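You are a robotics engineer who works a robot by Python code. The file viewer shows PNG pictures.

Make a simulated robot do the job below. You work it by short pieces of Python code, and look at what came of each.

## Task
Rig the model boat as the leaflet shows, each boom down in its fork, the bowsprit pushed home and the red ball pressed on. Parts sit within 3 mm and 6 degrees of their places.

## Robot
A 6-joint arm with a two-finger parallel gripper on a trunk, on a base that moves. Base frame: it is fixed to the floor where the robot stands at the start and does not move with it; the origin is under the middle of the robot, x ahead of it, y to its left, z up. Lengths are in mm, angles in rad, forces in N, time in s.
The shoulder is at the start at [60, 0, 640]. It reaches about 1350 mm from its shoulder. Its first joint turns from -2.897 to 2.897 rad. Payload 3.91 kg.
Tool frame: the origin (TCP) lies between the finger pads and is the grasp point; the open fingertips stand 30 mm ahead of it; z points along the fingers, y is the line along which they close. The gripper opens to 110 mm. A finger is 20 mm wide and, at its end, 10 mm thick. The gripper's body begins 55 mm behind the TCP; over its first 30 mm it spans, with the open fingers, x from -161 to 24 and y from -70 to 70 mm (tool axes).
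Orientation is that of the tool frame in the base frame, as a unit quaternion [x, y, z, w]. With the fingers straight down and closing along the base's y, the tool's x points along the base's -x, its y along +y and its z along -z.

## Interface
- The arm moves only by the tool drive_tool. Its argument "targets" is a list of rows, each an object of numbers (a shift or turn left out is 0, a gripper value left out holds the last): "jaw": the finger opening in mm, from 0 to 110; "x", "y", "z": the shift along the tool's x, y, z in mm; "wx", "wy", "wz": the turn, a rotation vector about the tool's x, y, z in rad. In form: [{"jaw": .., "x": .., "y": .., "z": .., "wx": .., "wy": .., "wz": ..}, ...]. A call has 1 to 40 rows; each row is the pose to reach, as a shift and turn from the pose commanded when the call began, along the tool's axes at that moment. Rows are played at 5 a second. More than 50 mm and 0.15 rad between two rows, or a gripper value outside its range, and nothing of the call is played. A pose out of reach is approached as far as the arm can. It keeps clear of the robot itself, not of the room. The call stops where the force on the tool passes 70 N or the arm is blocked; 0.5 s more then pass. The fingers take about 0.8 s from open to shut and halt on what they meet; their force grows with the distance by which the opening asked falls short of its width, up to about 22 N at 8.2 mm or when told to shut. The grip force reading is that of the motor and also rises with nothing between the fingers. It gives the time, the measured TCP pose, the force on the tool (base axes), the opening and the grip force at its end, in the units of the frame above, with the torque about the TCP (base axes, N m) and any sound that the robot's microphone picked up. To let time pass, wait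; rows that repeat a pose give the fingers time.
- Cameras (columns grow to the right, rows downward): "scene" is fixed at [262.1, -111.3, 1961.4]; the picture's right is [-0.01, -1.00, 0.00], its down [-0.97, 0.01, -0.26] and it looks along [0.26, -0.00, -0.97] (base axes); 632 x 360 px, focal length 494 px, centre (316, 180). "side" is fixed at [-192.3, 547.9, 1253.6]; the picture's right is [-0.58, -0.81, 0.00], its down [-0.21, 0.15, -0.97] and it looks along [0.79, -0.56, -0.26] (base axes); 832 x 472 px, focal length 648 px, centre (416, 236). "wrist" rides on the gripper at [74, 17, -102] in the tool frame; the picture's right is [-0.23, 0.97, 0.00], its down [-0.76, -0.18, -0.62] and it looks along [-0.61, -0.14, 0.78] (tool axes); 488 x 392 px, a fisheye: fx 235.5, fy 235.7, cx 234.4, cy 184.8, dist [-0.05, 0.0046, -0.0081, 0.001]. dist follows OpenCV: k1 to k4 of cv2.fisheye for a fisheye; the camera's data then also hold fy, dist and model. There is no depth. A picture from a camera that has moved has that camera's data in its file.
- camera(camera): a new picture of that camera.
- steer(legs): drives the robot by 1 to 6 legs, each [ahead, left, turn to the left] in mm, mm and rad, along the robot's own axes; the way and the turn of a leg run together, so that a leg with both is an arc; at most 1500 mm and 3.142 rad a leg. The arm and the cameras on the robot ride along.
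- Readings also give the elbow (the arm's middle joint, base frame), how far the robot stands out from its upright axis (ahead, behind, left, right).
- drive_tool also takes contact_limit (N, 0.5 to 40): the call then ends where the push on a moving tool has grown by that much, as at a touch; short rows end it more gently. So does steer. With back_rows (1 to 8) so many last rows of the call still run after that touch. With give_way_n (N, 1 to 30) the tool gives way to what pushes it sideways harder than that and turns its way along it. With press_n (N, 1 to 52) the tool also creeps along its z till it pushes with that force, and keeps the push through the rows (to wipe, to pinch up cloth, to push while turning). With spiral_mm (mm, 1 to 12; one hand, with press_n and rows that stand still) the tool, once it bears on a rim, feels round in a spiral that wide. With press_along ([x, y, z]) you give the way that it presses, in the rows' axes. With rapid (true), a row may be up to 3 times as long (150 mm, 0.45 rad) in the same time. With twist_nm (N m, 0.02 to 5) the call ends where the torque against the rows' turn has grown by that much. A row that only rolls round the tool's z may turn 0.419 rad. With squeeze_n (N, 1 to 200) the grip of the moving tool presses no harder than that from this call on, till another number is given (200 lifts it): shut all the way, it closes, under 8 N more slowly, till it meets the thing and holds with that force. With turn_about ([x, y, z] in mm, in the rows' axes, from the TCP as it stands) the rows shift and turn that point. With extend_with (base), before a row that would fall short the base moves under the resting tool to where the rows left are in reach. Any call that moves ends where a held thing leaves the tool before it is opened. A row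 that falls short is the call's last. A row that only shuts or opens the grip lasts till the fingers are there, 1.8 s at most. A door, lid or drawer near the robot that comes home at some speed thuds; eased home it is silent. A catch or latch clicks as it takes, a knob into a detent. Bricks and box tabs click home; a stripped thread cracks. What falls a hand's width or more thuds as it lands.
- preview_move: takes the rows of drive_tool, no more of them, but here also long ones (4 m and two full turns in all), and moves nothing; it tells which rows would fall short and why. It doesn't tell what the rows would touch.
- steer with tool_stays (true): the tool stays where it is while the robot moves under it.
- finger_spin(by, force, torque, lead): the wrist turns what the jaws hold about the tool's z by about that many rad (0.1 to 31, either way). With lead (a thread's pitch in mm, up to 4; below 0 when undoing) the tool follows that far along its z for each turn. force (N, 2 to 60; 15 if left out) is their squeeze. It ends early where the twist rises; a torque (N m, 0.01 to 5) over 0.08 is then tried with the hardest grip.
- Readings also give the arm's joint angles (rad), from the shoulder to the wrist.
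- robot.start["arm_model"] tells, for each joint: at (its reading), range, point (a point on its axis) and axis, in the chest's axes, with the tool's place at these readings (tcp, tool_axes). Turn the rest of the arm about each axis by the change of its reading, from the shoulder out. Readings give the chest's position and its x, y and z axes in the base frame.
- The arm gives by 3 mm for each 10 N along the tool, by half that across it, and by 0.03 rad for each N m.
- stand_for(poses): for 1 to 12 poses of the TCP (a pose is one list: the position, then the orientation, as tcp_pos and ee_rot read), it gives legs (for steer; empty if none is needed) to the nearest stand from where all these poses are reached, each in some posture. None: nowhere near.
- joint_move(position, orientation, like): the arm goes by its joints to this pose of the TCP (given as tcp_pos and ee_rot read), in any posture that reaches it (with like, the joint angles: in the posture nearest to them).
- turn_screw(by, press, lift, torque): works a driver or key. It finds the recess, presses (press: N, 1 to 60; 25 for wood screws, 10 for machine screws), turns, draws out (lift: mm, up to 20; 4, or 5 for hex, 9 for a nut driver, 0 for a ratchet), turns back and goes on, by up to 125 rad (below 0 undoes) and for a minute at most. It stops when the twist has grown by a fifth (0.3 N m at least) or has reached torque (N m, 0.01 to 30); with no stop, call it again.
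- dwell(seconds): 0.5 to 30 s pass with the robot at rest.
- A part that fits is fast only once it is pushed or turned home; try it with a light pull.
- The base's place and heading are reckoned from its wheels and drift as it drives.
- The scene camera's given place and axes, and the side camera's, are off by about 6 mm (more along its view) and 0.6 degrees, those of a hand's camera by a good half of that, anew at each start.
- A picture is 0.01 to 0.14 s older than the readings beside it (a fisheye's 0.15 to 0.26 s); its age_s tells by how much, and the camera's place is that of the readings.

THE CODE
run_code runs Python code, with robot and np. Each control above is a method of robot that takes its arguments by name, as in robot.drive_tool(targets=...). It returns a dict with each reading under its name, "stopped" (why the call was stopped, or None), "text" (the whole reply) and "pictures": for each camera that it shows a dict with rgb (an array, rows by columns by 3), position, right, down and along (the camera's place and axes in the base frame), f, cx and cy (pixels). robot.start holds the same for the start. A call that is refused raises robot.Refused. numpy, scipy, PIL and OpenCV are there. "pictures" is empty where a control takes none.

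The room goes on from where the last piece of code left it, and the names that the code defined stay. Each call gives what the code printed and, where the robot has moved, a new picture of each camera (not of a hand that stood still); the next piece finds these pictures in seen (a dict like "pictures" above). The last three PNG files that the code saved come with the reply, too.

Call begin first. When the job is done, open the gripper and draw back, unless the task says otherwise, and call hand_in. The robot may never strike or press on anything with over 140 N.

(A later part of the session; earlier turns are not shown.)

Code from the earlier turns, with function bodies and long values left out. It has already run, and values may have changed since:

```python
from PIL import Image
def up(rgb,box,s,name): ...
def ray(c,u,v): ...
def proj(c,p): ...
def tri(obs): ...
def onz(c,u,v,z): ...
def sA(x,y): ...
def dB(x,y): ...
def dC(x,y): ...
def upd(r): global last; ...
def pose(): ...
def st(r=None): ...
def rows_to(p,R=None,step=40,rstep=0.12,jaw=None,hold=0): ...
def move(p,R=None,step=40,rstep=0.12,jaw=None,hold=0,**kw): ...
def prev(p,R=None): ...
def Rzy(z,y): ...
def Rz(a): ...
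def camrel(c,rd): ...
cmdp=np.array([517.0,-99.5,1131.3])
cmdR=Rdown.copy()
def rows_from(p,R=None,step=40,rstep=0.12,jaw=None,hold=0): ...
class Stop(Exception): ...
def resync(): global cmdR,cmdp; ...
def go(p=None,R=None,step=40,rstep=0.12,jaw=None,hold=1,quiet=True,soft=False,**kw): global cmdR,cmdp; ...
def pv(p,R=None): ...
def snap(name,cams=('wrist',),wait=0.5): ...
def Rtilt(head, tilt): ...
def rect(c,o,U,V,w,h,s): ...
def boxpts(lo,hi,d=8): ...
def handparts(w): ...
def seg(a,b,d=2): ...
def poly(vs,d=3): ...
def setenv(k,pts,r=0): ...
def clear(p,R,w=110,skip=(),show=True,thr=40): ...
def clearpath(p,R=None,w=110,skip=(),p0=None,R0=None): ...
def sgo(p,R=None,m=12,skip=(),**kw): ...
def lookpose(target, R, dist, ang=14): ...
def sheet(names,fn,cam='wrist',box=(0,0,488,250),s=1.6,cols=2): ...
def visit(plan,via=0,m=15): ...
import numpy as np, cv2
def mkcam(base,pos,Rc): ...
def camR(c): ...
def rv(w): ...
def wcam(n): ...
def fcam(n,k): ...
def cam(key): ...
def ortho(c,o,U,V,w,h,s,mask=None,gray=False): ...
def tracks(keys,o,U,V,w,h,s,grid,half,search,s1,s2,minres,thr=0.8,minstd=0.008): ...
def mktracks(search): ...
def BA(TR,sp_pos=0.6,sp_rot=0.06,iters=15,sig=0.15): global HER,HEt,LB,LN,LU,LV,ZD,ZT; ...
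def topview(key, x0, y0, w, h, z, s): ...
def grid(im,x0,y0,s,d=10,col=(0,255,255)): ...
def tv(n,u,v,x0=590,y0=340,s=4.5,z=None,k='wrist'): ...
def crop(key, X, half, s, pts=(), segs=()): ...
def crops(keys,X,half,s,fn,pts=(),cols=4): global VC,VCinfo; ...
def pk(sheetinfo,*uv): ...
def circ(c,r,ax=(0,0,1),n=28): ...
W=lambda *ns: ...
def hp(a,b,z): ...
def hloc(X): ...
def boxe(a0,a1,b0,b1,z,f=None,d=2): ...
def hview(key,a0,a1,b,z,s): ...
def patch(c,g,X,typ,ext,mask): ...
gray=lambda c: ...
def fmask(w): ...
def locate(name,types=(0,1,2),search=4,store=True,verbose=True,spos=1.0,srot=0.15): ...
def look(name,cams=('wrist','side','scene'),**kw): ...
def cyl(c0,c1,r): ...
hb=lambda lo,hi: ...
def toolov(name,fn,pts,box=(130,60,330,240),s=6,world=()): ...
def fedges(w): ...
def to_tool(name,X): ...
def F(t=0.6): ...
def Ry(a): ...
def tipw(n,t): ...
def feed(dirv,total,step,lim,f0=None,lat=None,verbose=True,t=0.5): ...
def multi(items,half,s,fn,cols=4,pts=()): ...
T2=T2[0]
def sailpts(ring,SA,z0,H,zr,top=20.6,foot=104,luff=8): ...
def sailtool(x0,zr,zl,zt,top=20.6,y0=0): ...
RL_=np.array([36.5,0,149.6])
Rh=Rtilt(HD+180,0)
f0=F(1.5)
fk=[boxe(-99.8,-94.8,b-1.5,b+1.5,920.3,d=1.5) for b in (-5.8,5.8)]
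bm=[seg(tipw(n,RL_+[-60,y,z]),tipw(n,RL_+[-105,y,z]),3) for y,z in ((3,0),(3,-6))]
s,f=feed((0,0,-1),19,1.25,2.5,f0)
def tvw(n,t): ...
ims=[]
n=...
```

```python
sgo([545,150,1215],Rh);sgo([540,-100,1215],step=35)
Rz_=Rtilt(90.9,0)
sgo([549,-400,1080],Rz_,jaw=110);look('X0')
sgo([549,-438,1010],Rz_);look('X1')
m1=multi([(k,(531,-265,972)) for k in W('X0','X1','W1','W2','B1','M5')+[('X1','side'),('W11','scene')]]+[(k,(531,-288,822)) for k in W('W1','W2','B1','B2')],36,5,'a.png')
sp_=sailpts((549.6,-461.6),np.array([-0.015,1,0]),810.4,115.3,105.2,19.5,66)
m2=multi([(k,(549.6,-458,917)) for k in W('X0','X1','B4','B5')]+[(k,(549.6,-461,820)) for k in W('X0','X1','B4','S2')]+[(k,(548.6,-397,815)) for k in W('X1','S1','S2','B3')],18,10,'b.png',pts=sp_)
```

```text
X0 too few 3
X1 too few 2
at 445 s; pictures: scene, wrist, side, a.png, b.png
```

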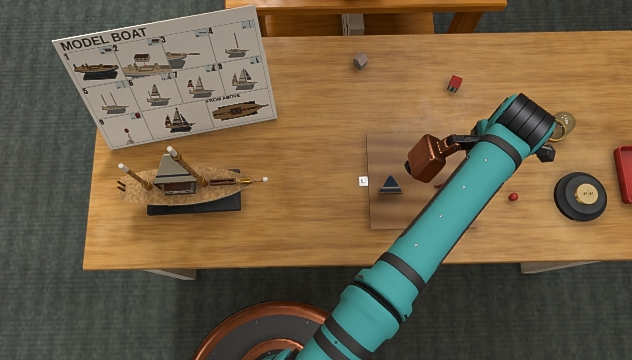

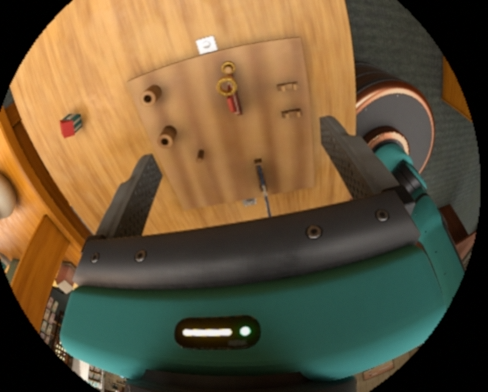

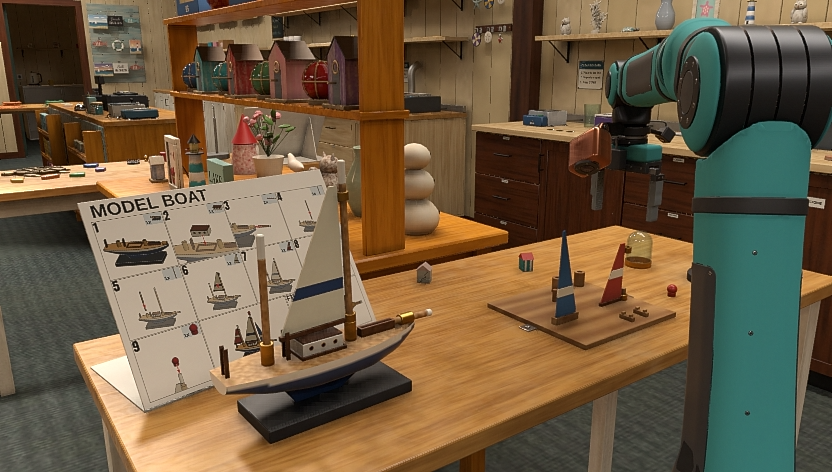

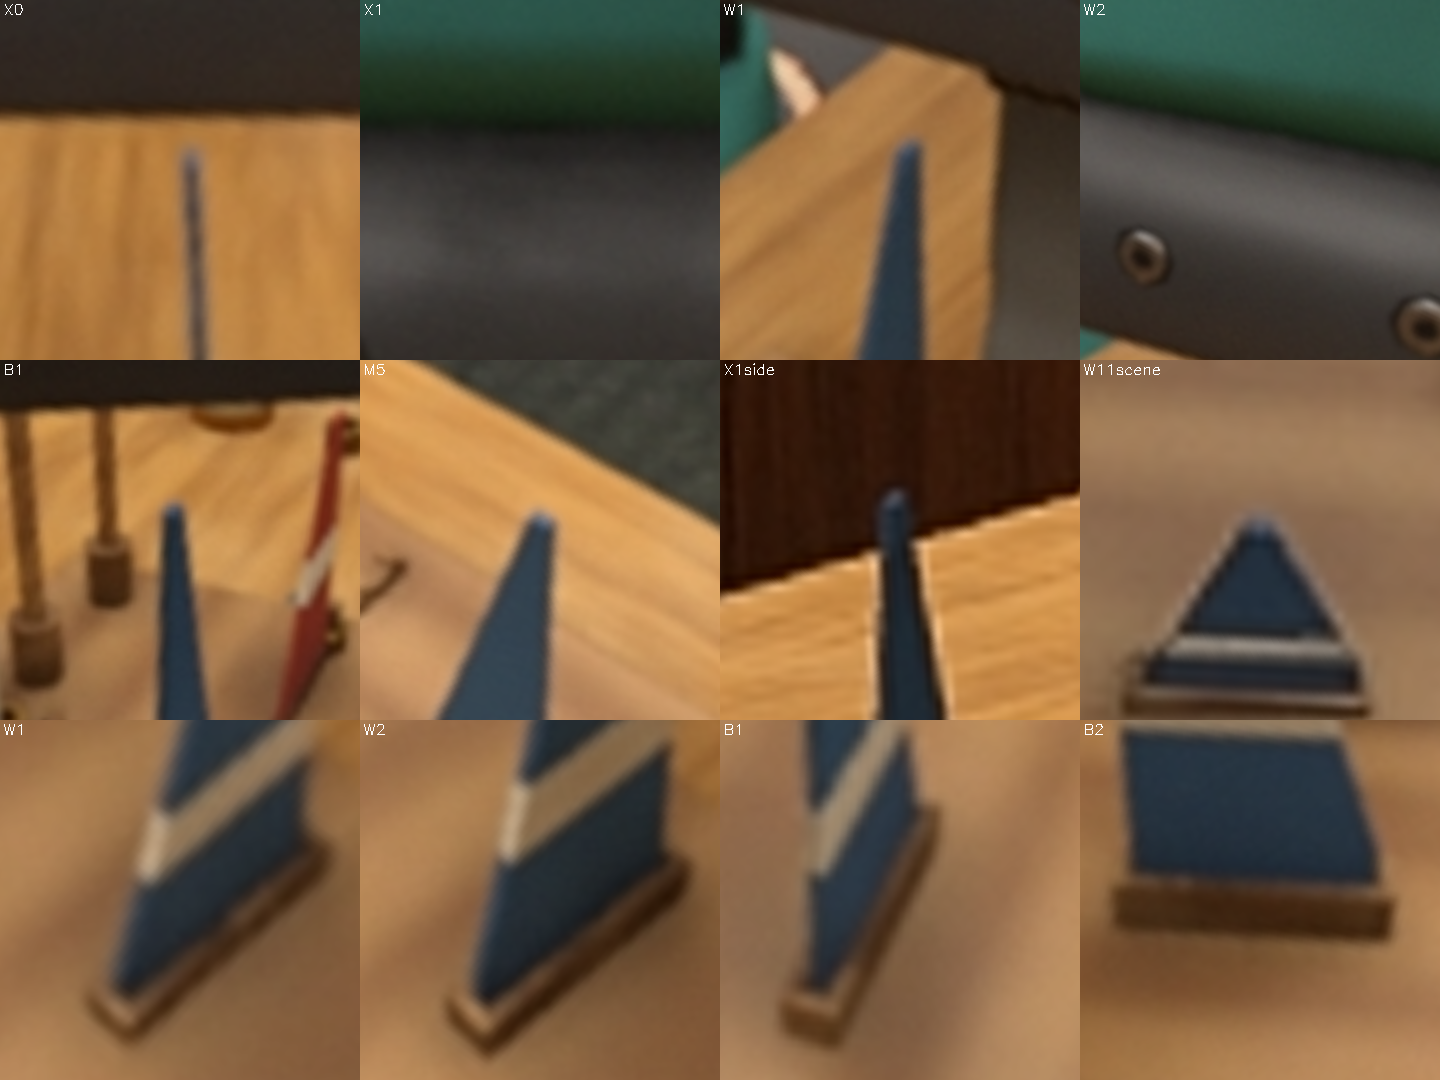

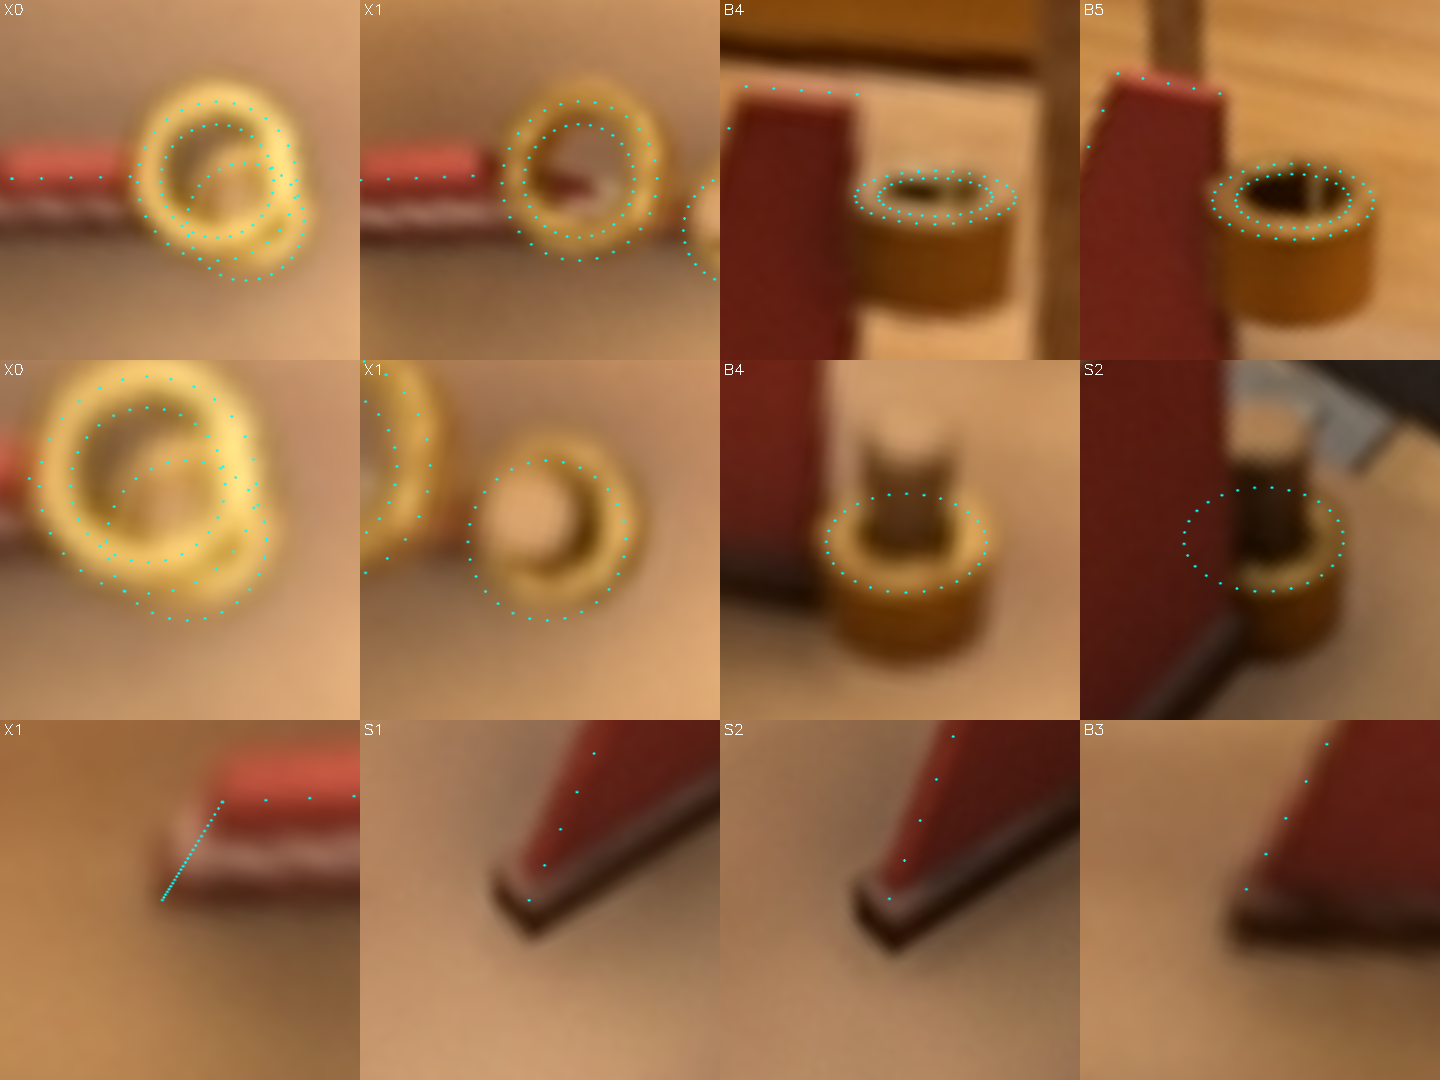

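```python
JT=pk(m1,(191,157),(908,148),(174,508),(542,518),(895,496),(1259,525));print(JT)
JF=pk(m1,(118,998),(485,1005),(1379,887),(918,820));JA=pk(m1,(303,850),(664,858),(817,990),(1133,877));print(JF,JA)
setenv('jib',poly([(530.5,-262,812),(531.5,-312,812),(531,-267,980),(531,-262,980)],1.5),1.5)
pg=np.array([550.8,-461.8,0])+23*np.array([np.cos(np.radians(90.9)),np.sin(np.radians(90.9)),0])+[0,0,905.5]
clear(pg,Rz_,26,skip=('miz',))
c=cam(('X1','side'))
im=[]
for n in ('W10','C9','T8'):
    pts=[np.array([tipw(n,q) for q in seg(a,b,5)]) for a,b in (((55,19,-88),(106,19,-88)),((106,19,-88),(106,19,-138)))]
    im.append(crop((n,'side'),tipw(n,(75,19,-110)),55,4.4,pts)[0])
Image.fromarray(np.hstack(im)).save('a.png')
```

```text
(array([ 532.09, -264.19,  979.98]), [1.97, 0.87, 0.5, 0.46, 1.09, 0.63])
(array([ 537.99, -311.11,  819.53]), [0.82, 1.95, 1.19, 1.93]) (array([ 538.99, -261.68,  819.75]), [0.44, 0.96, 1.52, 0.88])
[(4.3, 'brown', 'jib')]
at 445 s; pictures: a.png
```

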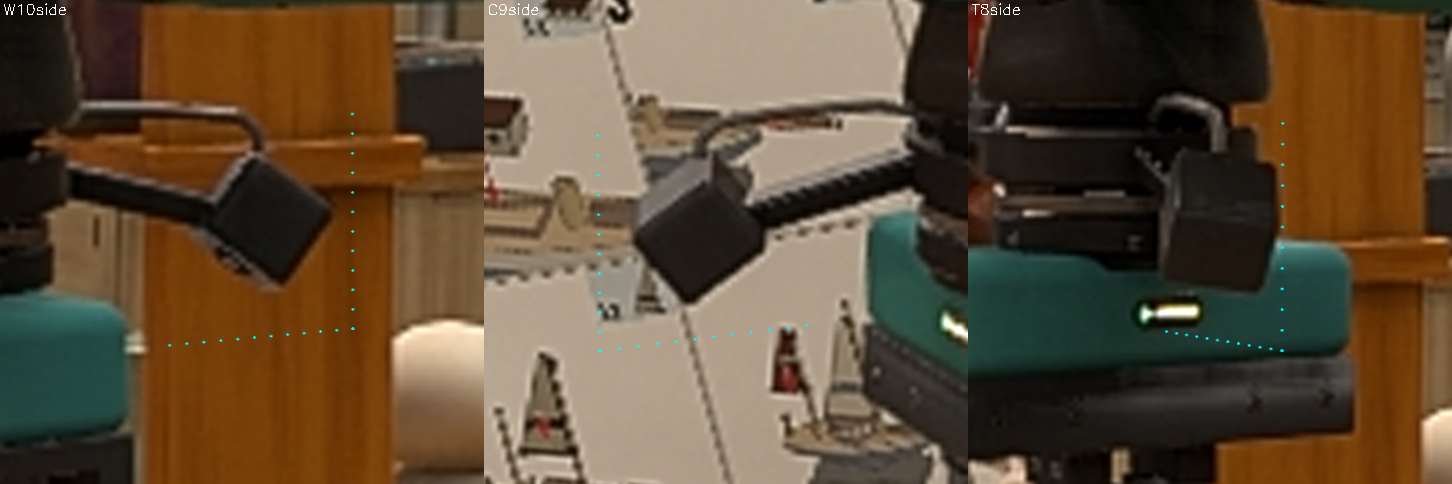

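```python
go([pg[0],pg[1],965],jaw=26,step=15,contact_limit=2)
go(pg,step=8,contact_limit=2)
v=look('X2')
toolov('X2','a.png',sailtool(23,-10,85.6,-20.2,19.5)+fedges(26),box=(160,40,310,230),s=6)
up(v['side']['rgb'],(520,170,680,330),6,'b.png')
```

```text
X2 too few 2
at 450 s; pictures: scene, wrist, side, a.png, b.png
```

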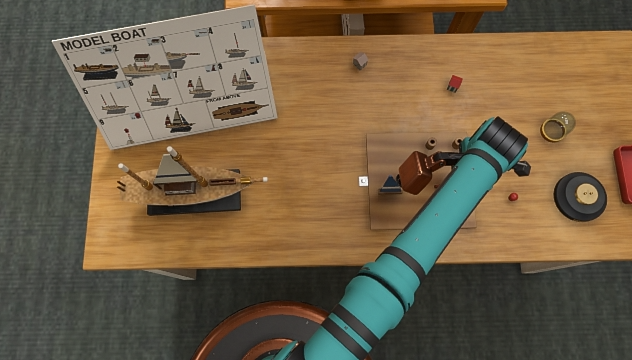

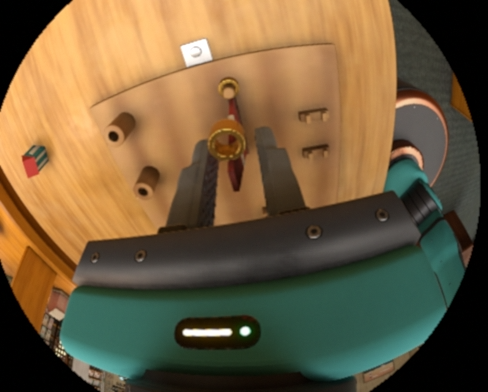

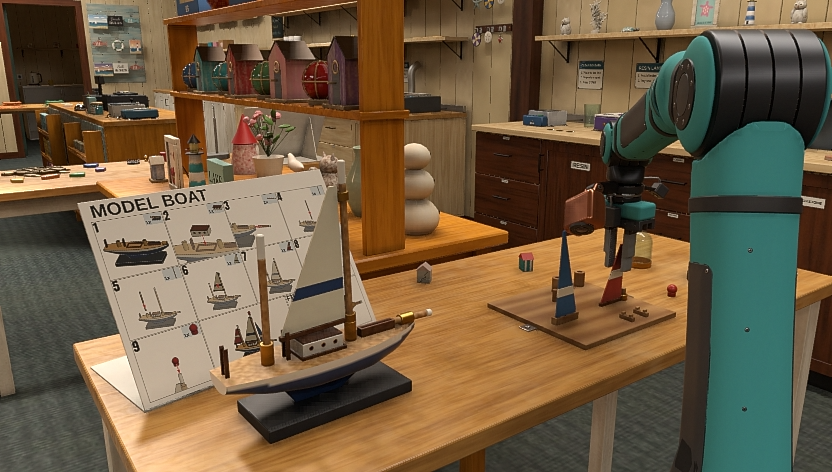

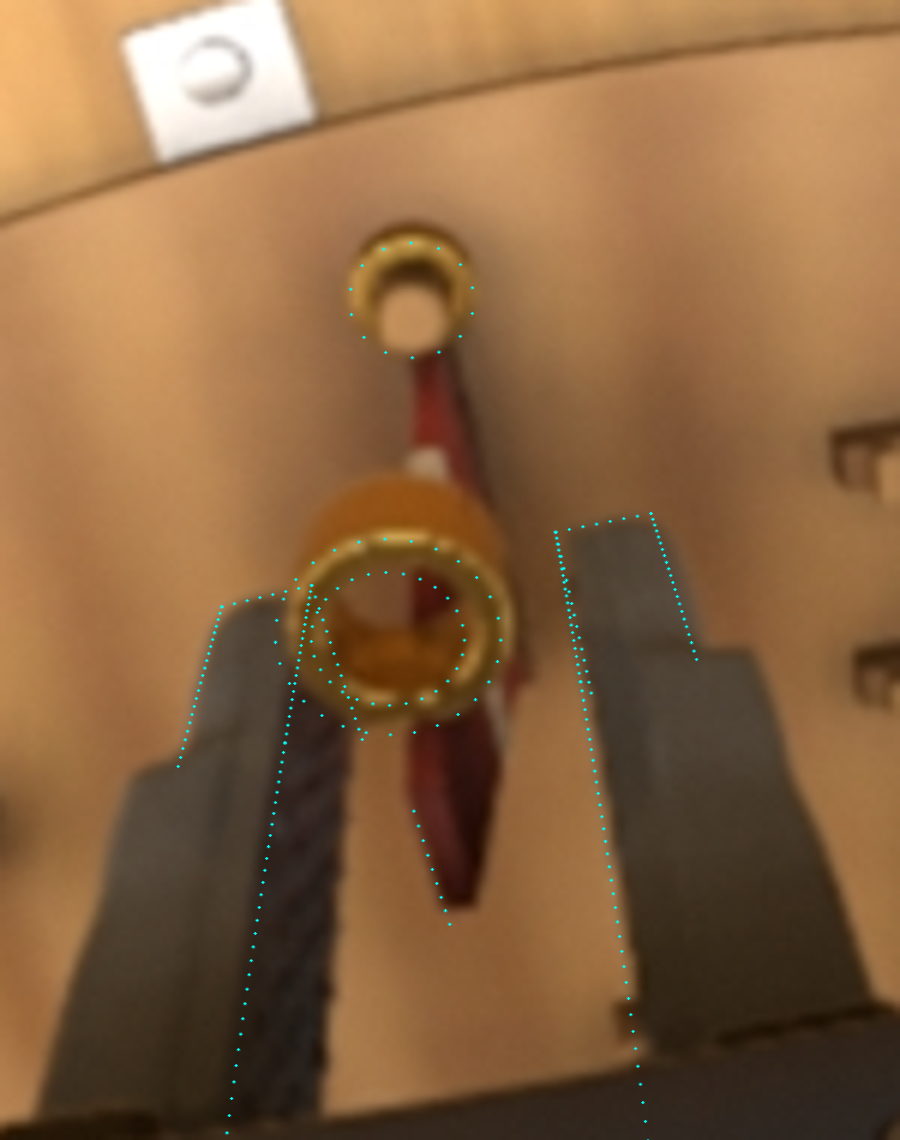

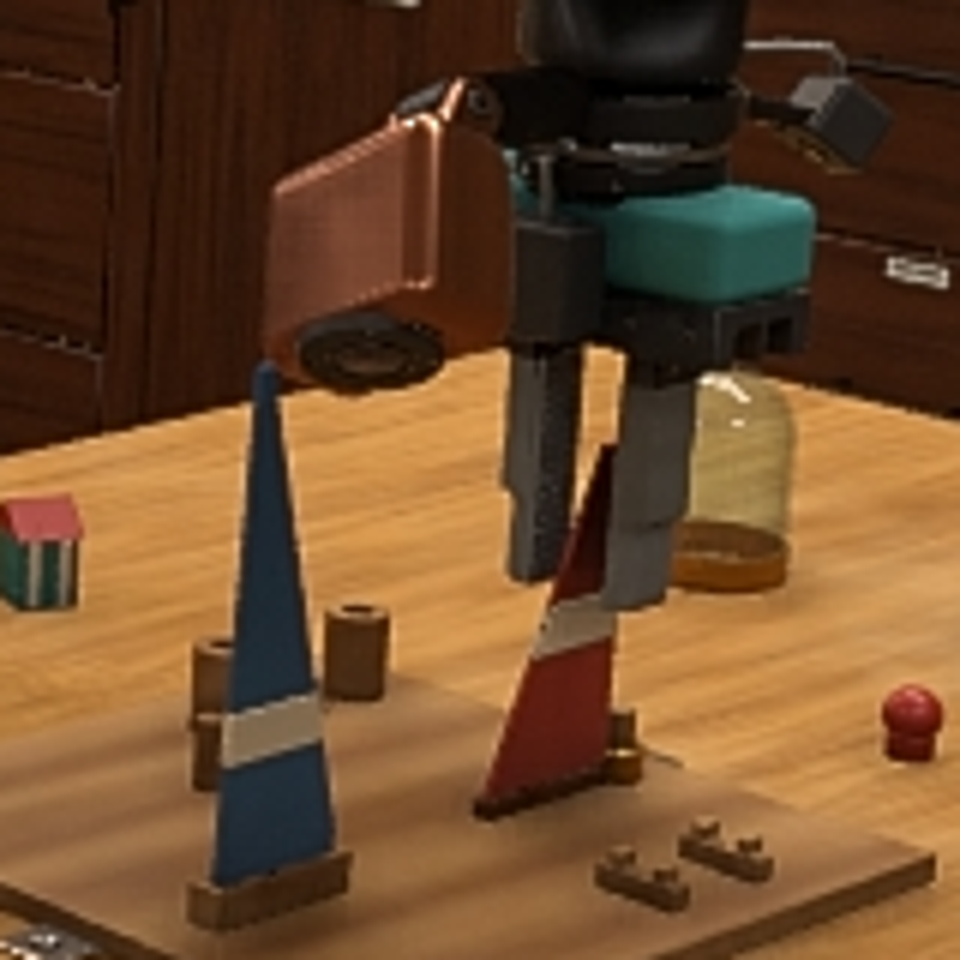

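```python
go(cmdp+cmdR@np.array([0,0.5,0]))
f0=F(1)
go(jaw=12,hold=3)
go(jaw=0,hold=6,squeeze_n=20,quiet=False)
snap('X3')
feed((0,0,1),6,2,4,f0)
go(cmdp+[0,0,24],step=4,contact_limit=4)
go(cmdp+[0,0,70],step=15)
v=snap('X4',('wrist','side','scene'));st()
Image.fromarray(np.hstack([toolov(n,None,sailtool(23.6,-10,85.6,-20.2,19.5),box=(180,60,280,210),s=7) for n in ('X3','X4')])).save('a.png')
```

```text
err [-0.9 -0.2  1.3] [-0.24 -0.08 -0.25]
t 454.8 pos [549.0, -439.0, 906.8] q [0.711, -0.703, 0.002, 0.001] F [0.2, -0.1, -1.2] T [-0.02, 0.02, -0.02] w 2.2 ff 22.4 stop None
    mean force: [-0.04, -0.12, 0.0]
    joints allow a turn about the tool's z of: [5.236, -0.698]
2.0 [ 549.9 -438.8  907.5] F [ 0.   0.1 -0.3] ax 0.3 T [-0.02, 0.0, 0.03] []
4.0 [ 549.9 -438.8  909.5] F [-0.  -0.  -0.3] ax 0.3 T [0.01, 0.01, 0.0] []
6.0 [ 549.9 -438.8  911.5] F [ 0.2  0.1 -0.8] ax 0.8 T [-0.01, 0.01, 0.01] []
t 462.4 pos [550.0, -438.4, 1005.9] q [0.711, -0.703, 0.002, 0.001] F [-0.3, 1.4, 0.2] T [0.0, 0.03, 0.0] w 2.2 ff 22.1 stop None
    mean force: [0.16, -0.08, -0.03]
at 462 s; pictures: scene, wrist, side, a.png
```

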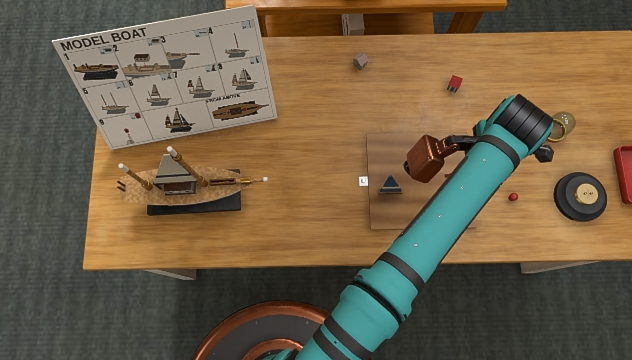

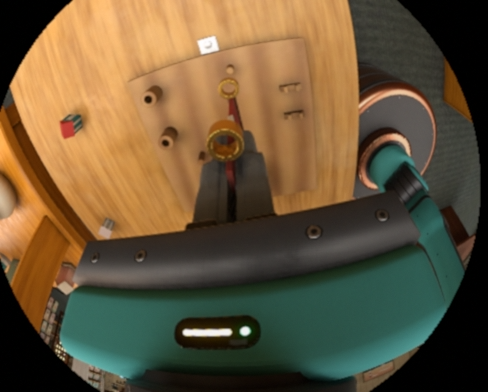

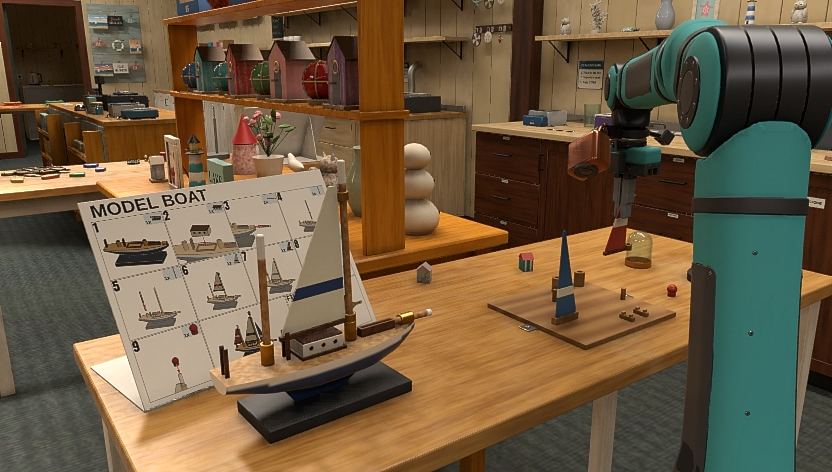

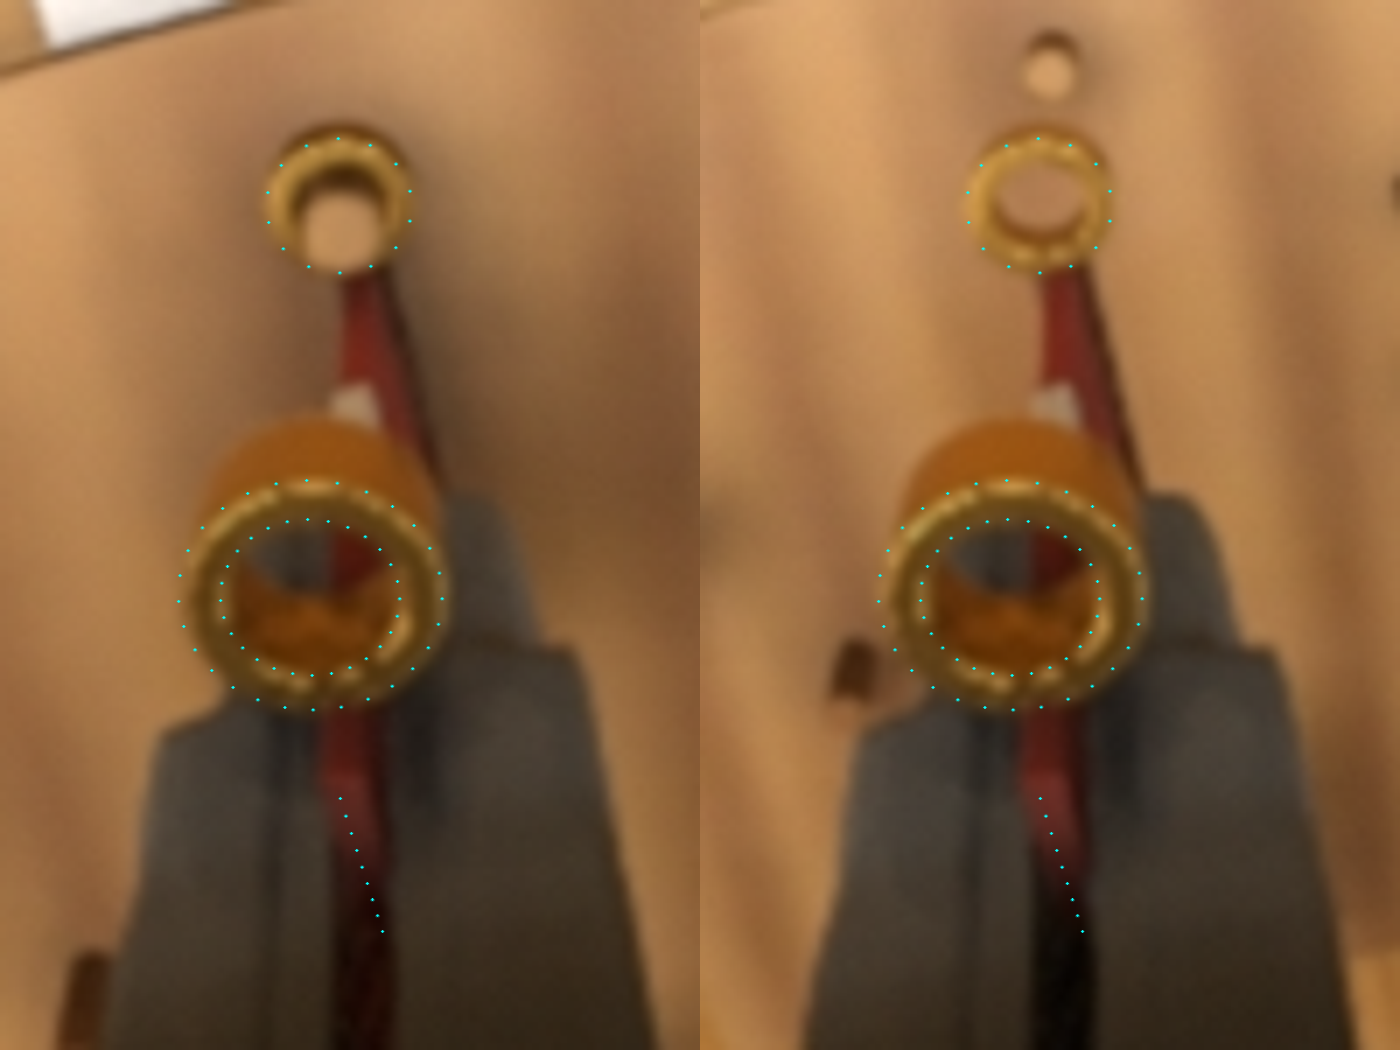

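```python
setenv('miz',None)
RL_=np.array([23.8,0.1,95.1]);RT_=np.array([23.5,0.35,-0.5])
pa=T2+[0,0,6]-Rh@RL_;print(pa)
sgo([549,-438,1120],step=30);sgo([450,-300,1170],Rh,step=30);sgo([450,pa[1],1170],step=35);sgo([pa[0],pa[1],1170],step=20)
go(pa+[0.5,0.3,0],step=5,contact_limit=2)
n='X5';v=look(n);print(tipw(n,RL_),T2)
crops([(n,'wrist'),(n,'side')],T2+[0,0,5],20,17,'a.png',[circ(T2,4.7,n=12),circ(tipw(n,RL_),8.4),circ(tipw(n,RL_-[0,0,9.8]),8.4)],cols=2)
```

```text
[ 538.65  290.08 1152.38]
X5 inl [(87, 87), (74, 96), (4, 4)] dp [-0.48 -0.1   1.58] dr [ 0.04  0.02 -0.15] sd [0.29 0.3  0.21]
[ 539.58  266.55 1058.84] [ 539.65  266.3  1051.28]
at 473 s; pictures: scene, wrist, side, a.png
```

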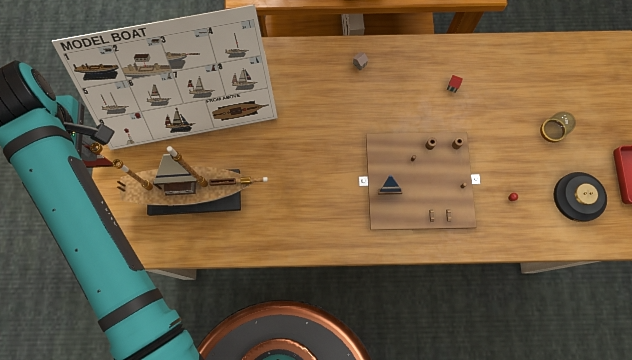

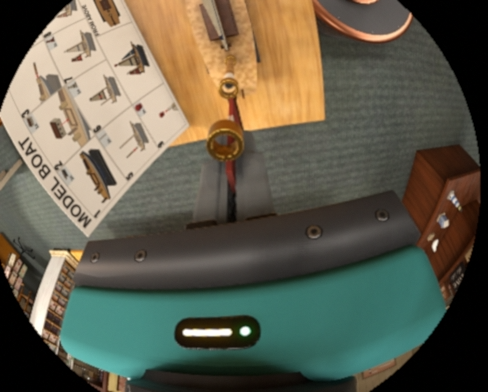

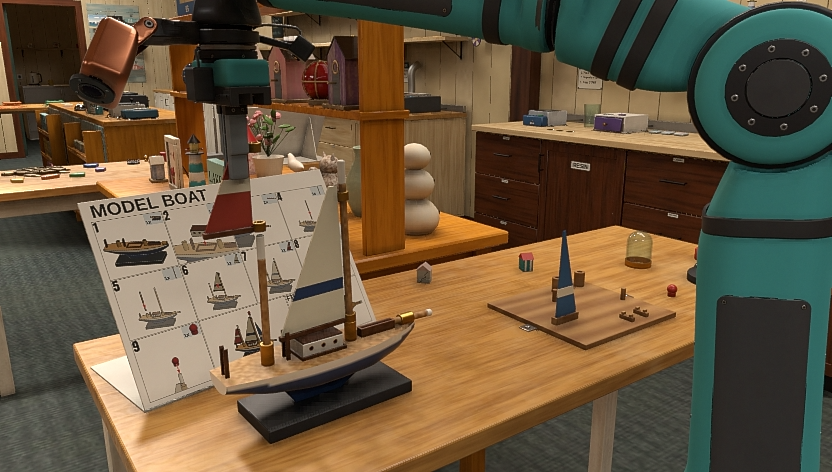

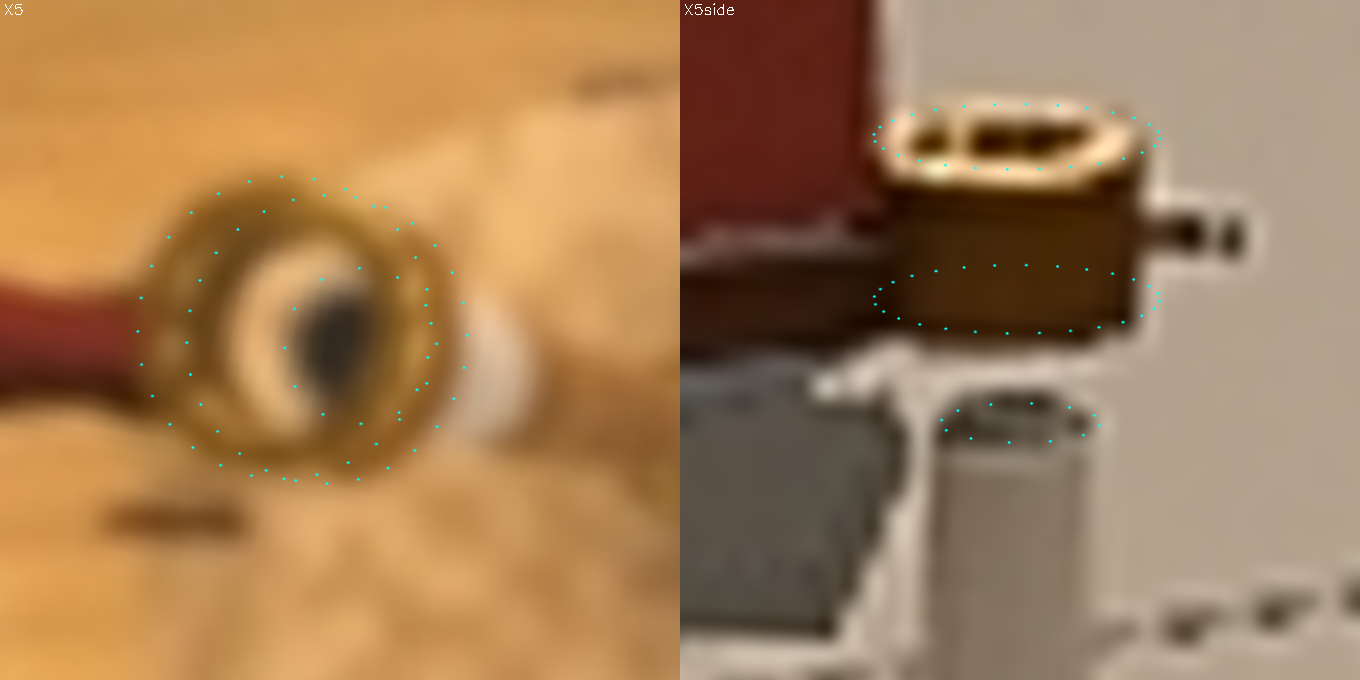

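```python
f0=F(1.5)
s,f=feed((0,0,-1),15,1.5,1.5,f0)
assert s>=15
n='X6';v=look(n);print(tipw(n,RL_))
zt=1051.3+5-0.5-1
print('clear',clearpath([cmdp[0],cmdp[1],1003],w=3,skip=('mastS',)))
go([cmdp[0],cmdp[1],zt],step=5,contact_limit=3)
n='X7';v=look(n);print(tipw(n,RL_),tipw(n,RT_),F()-f0)
crops([(n,'wrist'),(n,'side')],T2+[0,0,5],20,17,'a.png',[circ(T2,4.7,n=12),circ(tipw(n,RT_),5.7),circ(tipw(n,RT_-[0,0,9.5]),8.4)],cols=2)
```

```text
1.5 [ 539.2  290.4 1150.9] F [-0.3 -0.2  0. ] ax 0.0 T [0.02, 0.02, -0.02] []
3.0 [ 539.2  290.4 1149.4] F [-0.   0.  -0.1] ax -0.1 T [-0.03, -0.02, 0.0] []
4.5 [ 539.2  290.4 1147.9] F [ 0.3 -0.4  0. ] ax 0.1 T [0.01, -0.02, -0.02] []
6.0 [ 539.2  290.4 1146.4] F [ 0.3 -0.5 -0.4] ax -0.4 T [0.02, -0.01, 0.0] []
7.5 [ 539.2  290.4 1144.9] F [ 0.2 -0.2  0.1] ax 0.1 T [0.0, -0.02, -0.02] []
9.0 [ 539.2  290.4 1143.4] F [ 0.1 -0.3 -0.2] ax -0.2 T [0.0, -0.01, 0.05] []
10.5 [ 539.2  290.4 1141.9] F [-0.1 -0.4  0.3] ax 0.3 T [-0.02, 0.01, 0.02] []
12.0 [ 539.2  290.4 1140.4] F [-0.  -0.1  0.2] ax 0.2 T [-0.01, -0.02, 0.01] []
13.5 [ 539.2  290.4 1138.9] F [0.3 0.3 0.2] ax 0.2 T [0.02, 0.01, 0.0] []
15.0 [ 539.2  290.4 1137.4] F [0.2 0.  0.4] ax 0.5 T [-0.01, 0.02, 0.02] []
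X6 inl [(87, 87), (72, 97), (4, 4)] dp [-0.11  0.65  1.95] dr [ 0.05  0.02 -0.14] sd [0.27 0.28 0.2 ]
[ 539.95  267.33 1044.2 ]
clear 12.8
X7 inl [(71, 72), (67, 90), (4, 4)] dp [ 0.08 -0.35  1.42] dr [ 0.06  0.1  -0.11] sd [0.16 0.18 0.17]
[540.02 266.34 961.1 ] [ 539.93  266.53 1056.7 ] [0.27 0.01 0.28]
at 490 s; pictures: scene, wrist, side, a.png
```

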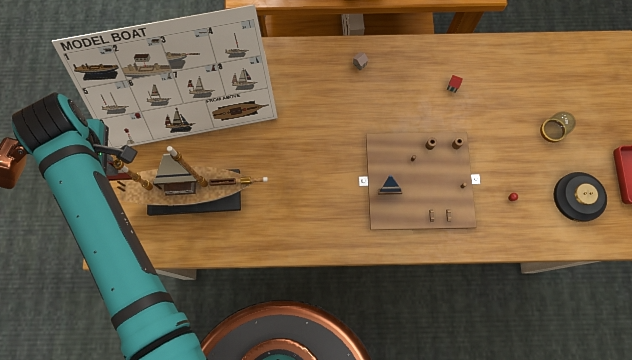

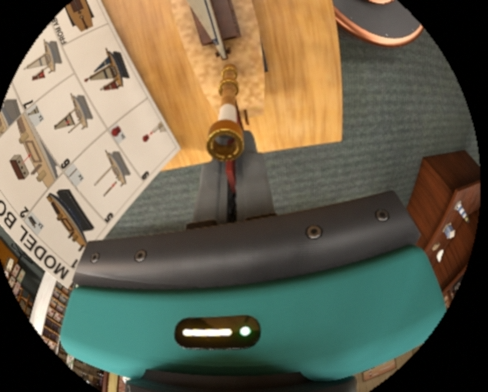

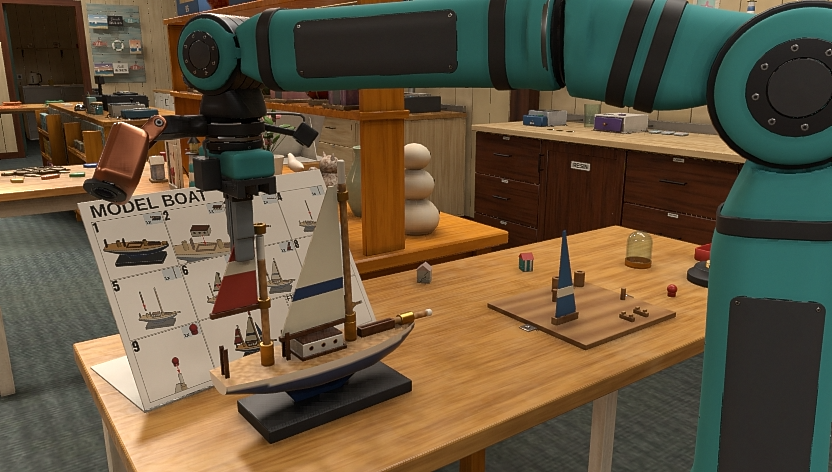

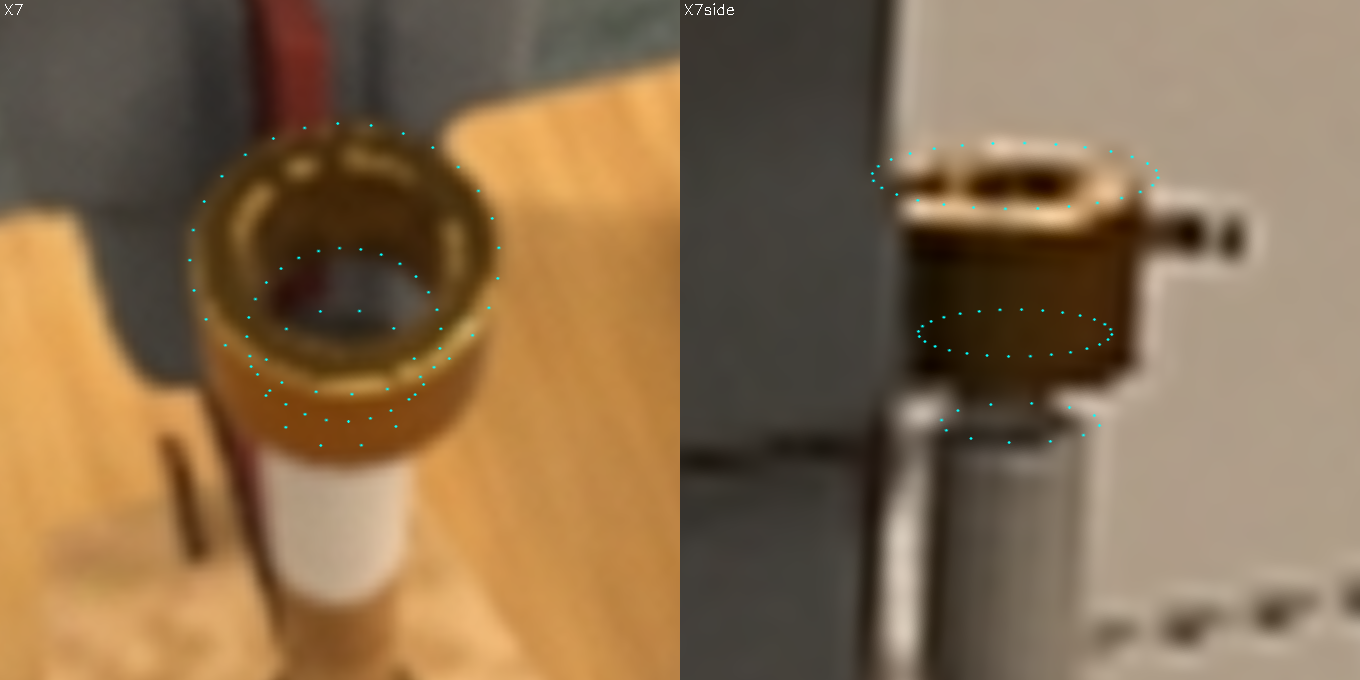

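```python
s,f=feed((0,0,-1),12,1.5,1.5,f0)
assert s>=12
go([cmdp[0],cmdp[1],1018],step=4,contact_limit=3)
n='X8';v=look(n)
print(hloc(tipw(n,RL_)),hloc(tipw(n,RL_-[56,0,0])),F()-f0)
fk=[boxe(-182,-177,b-1.5,b+1.5,920.3,d=1.5) for b in (-5.7,5.9)]
bm=[seg(tipw(n,RL_+[-20,y,z]),tipw(n,RL_+[-67,y,z]),3) for y,z in ((3,0),(3,-6))]
crops([(n,'wrist'),(n,'side')],hp(-175,0,921),25,14,'a.png',fk+bm,cols=2)
```

```text
1.5 [ 539.2  290.4 1053.3] F [ 0.2 -0.5 -0.3] ax -0.3 T [0.0, 0.03, 0.02] []
3.0 [ 539.2  290.4 1051.8] F [ 0.2  0.2 -0.1] ax -0.1 T [0.02, 0.01, -0.01] []
4.5 [ 539.2  290.4 1050.3] F [ 0.4 -0.  -0.2] ax -0.2 T [0.02, 0.0, 0.05] []
6.0 [ 539.2  290.4 1048.8] F [ 0.5 -0.1 -0.2] ax -0.2 T [0.01, -0.02, 0.01] []
7.5 [ 539.2  290.4 1047.3] F [ 0.  -0.2 -0.4] ax -0.4 T [0.0, -0.03, 0.0] []
9.0 [ 539.2  290.4 1045.8] F [ 0.2 -0.1 -0.4] ax -0.3 T [-0.02, 0.01, -0.01] []
10.5 [ 539.2  290.4 1044.3] F [ 0.1 -0.4 -0. ] ax -0.0 T [0.02, -0.01, 0.02] []
12.0 [ 539.2  290.4 1042.8] F [ 0.4  0.2 -0.2] ax -0.2 T [0.03, -0.02, -0.02] []
X8 inl [(62, 63), (44, 75), (3, 3)] dp [ 0.05 -0.11  1.38] dr [ 0.06  0.08 -0.12] sd [0.13 0.15 0.17]
[-123.8     0.39  924.26] [-179.8     0.5   924.32] [ 0.26 -0.34 -0.22]
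at 502 s; pictures: scene, wrist, side, a.png
```

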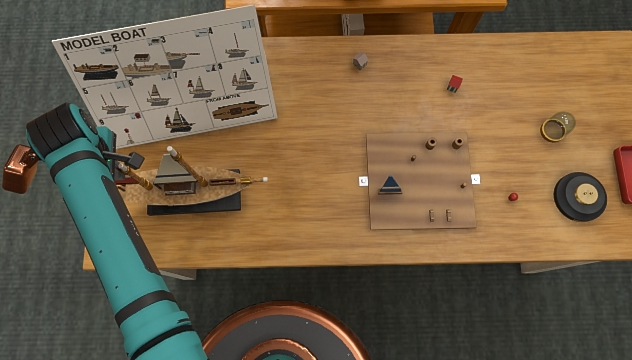

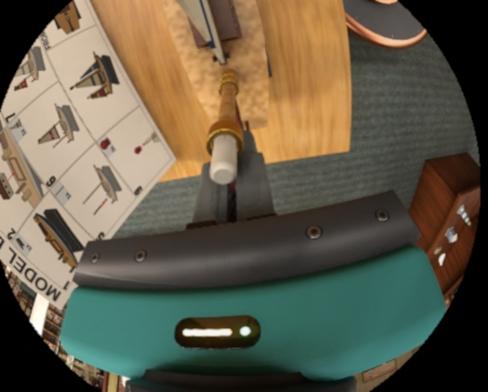

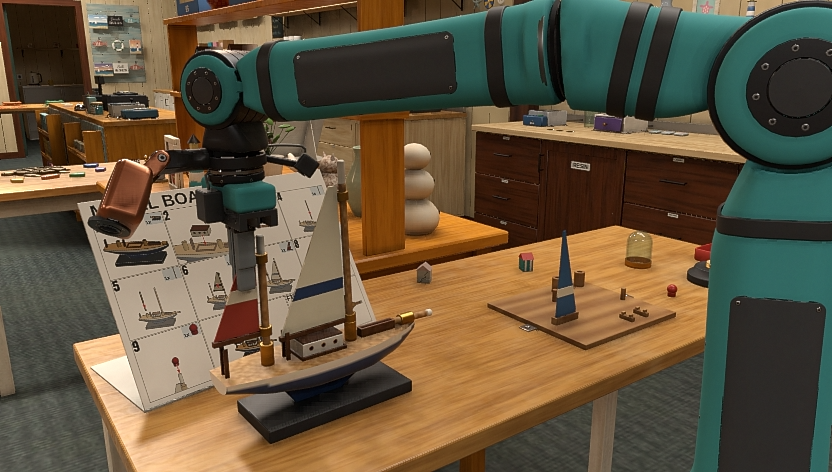

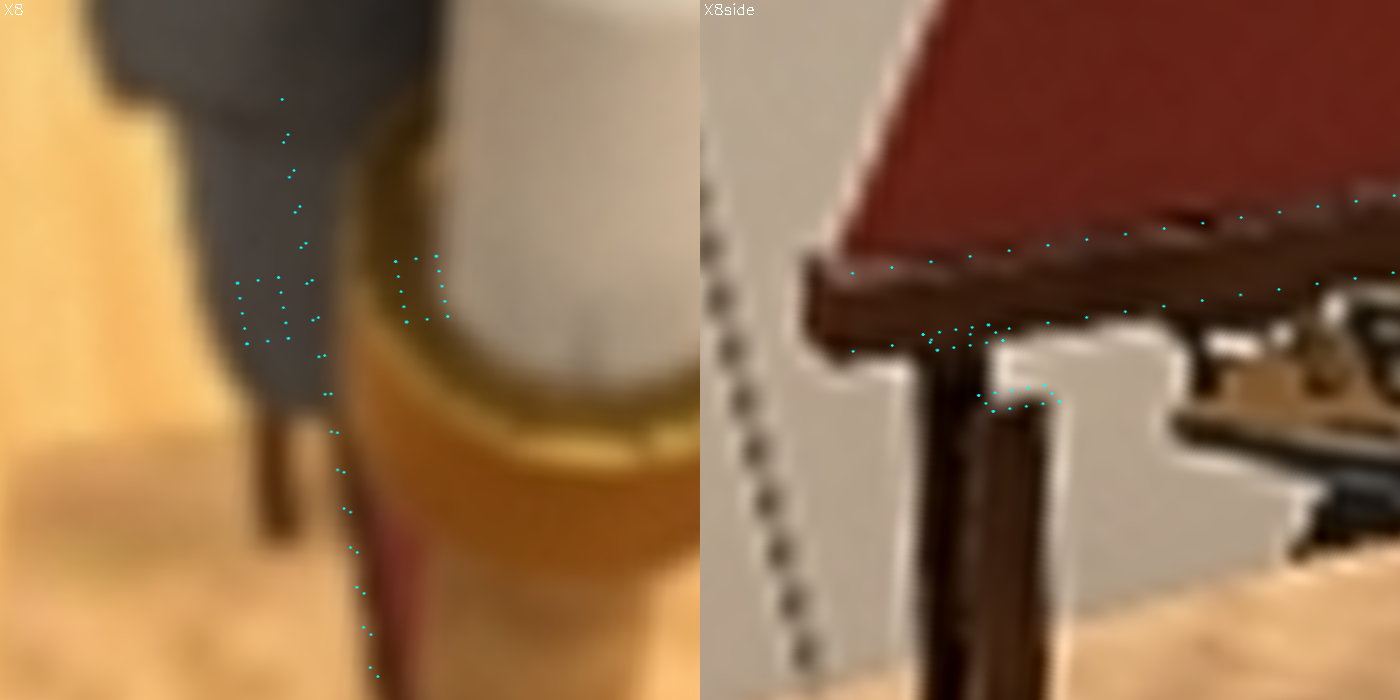

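```python
go(cmdp+[-0.2,-0.2,0])
s,f=feed((0,0,-1),17.5,1.25,2.0,f0)
n='X9';v=look(n)
print(hloc(tipw(n,RL_)),hloc(tipw(n,RL_-[56,0,0])))
crops([(n,'side')],hp(-150,0,915),55,10,'a.png',cols=1)
```

```text
1.2 [ 539.   290.2 1016.8] F [ 0.  -0.2 -0.6] ax -0.6 T [0.0, -0.02, 0.02] []
2.5 [ 539.   290.2 1015.5] F [-0.   0.1  0. ] ax 0.0 T [-0.01, -0.04, -0.04] []
3.8 [ 539.   290.2 1014.2] F [ 0.1 -0.   0.1] ax 0.1 T [0.0, 0.03, 0.0] []
5.0 [ 539.   290.2 1013. ] F [0.5 0.2 0.3] ax 0.3 T [-0.01, 0.02, 0.03] []
6.2 [ 539.   290.2 1011.8] F [ 0.   0.1 -0. ] ax -0.0 T [0.01, -0.02, 0.0] []
7.5 [ 539.   290.2 1010.5] F [ 0.2 -0.1  0.1] ax 0.1 T [-0.02, 0.02, 0.01] []
8.8 [ 539.   290.2 1009.2] F [ 0.  -0.4  0.1] ax 0.1 T [0.0, -0.01, -0.01] []
10.0 [ 539.   290.2 1008. ] F [ 0.1 -0.   0.4] ax 0.4 T [0.03, -0.02, -0.01] []
11.2 [ 539.   290.2 1006.8] F [-0.2 -0.3 -0.1] ax -0.1 T [0.04, 0.02, 0.01] []
12.5 [ 539.   290.2 1005.5] F [ 0.  -0.   0.3] ax 0.3 T [0.0, -0.02, -0.03] []
13.8 [ 539.   290.2 1004.2] F [0.5 0.3 2.6] ax 2.6 T [-0.01, -0.02, 0.0] []
X9 inl [(59, 60), (48, 71), (3, 3)] dp [-0.15 -0.12  2.64] dr [ 0.06  0.07 -0.11] sd [0.11 0.13 0.17]
[-123.61    0.    911.76] [-179.61    0.11  911.82]
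at 514 s; pictures: scene, wrist, side, a.png
```

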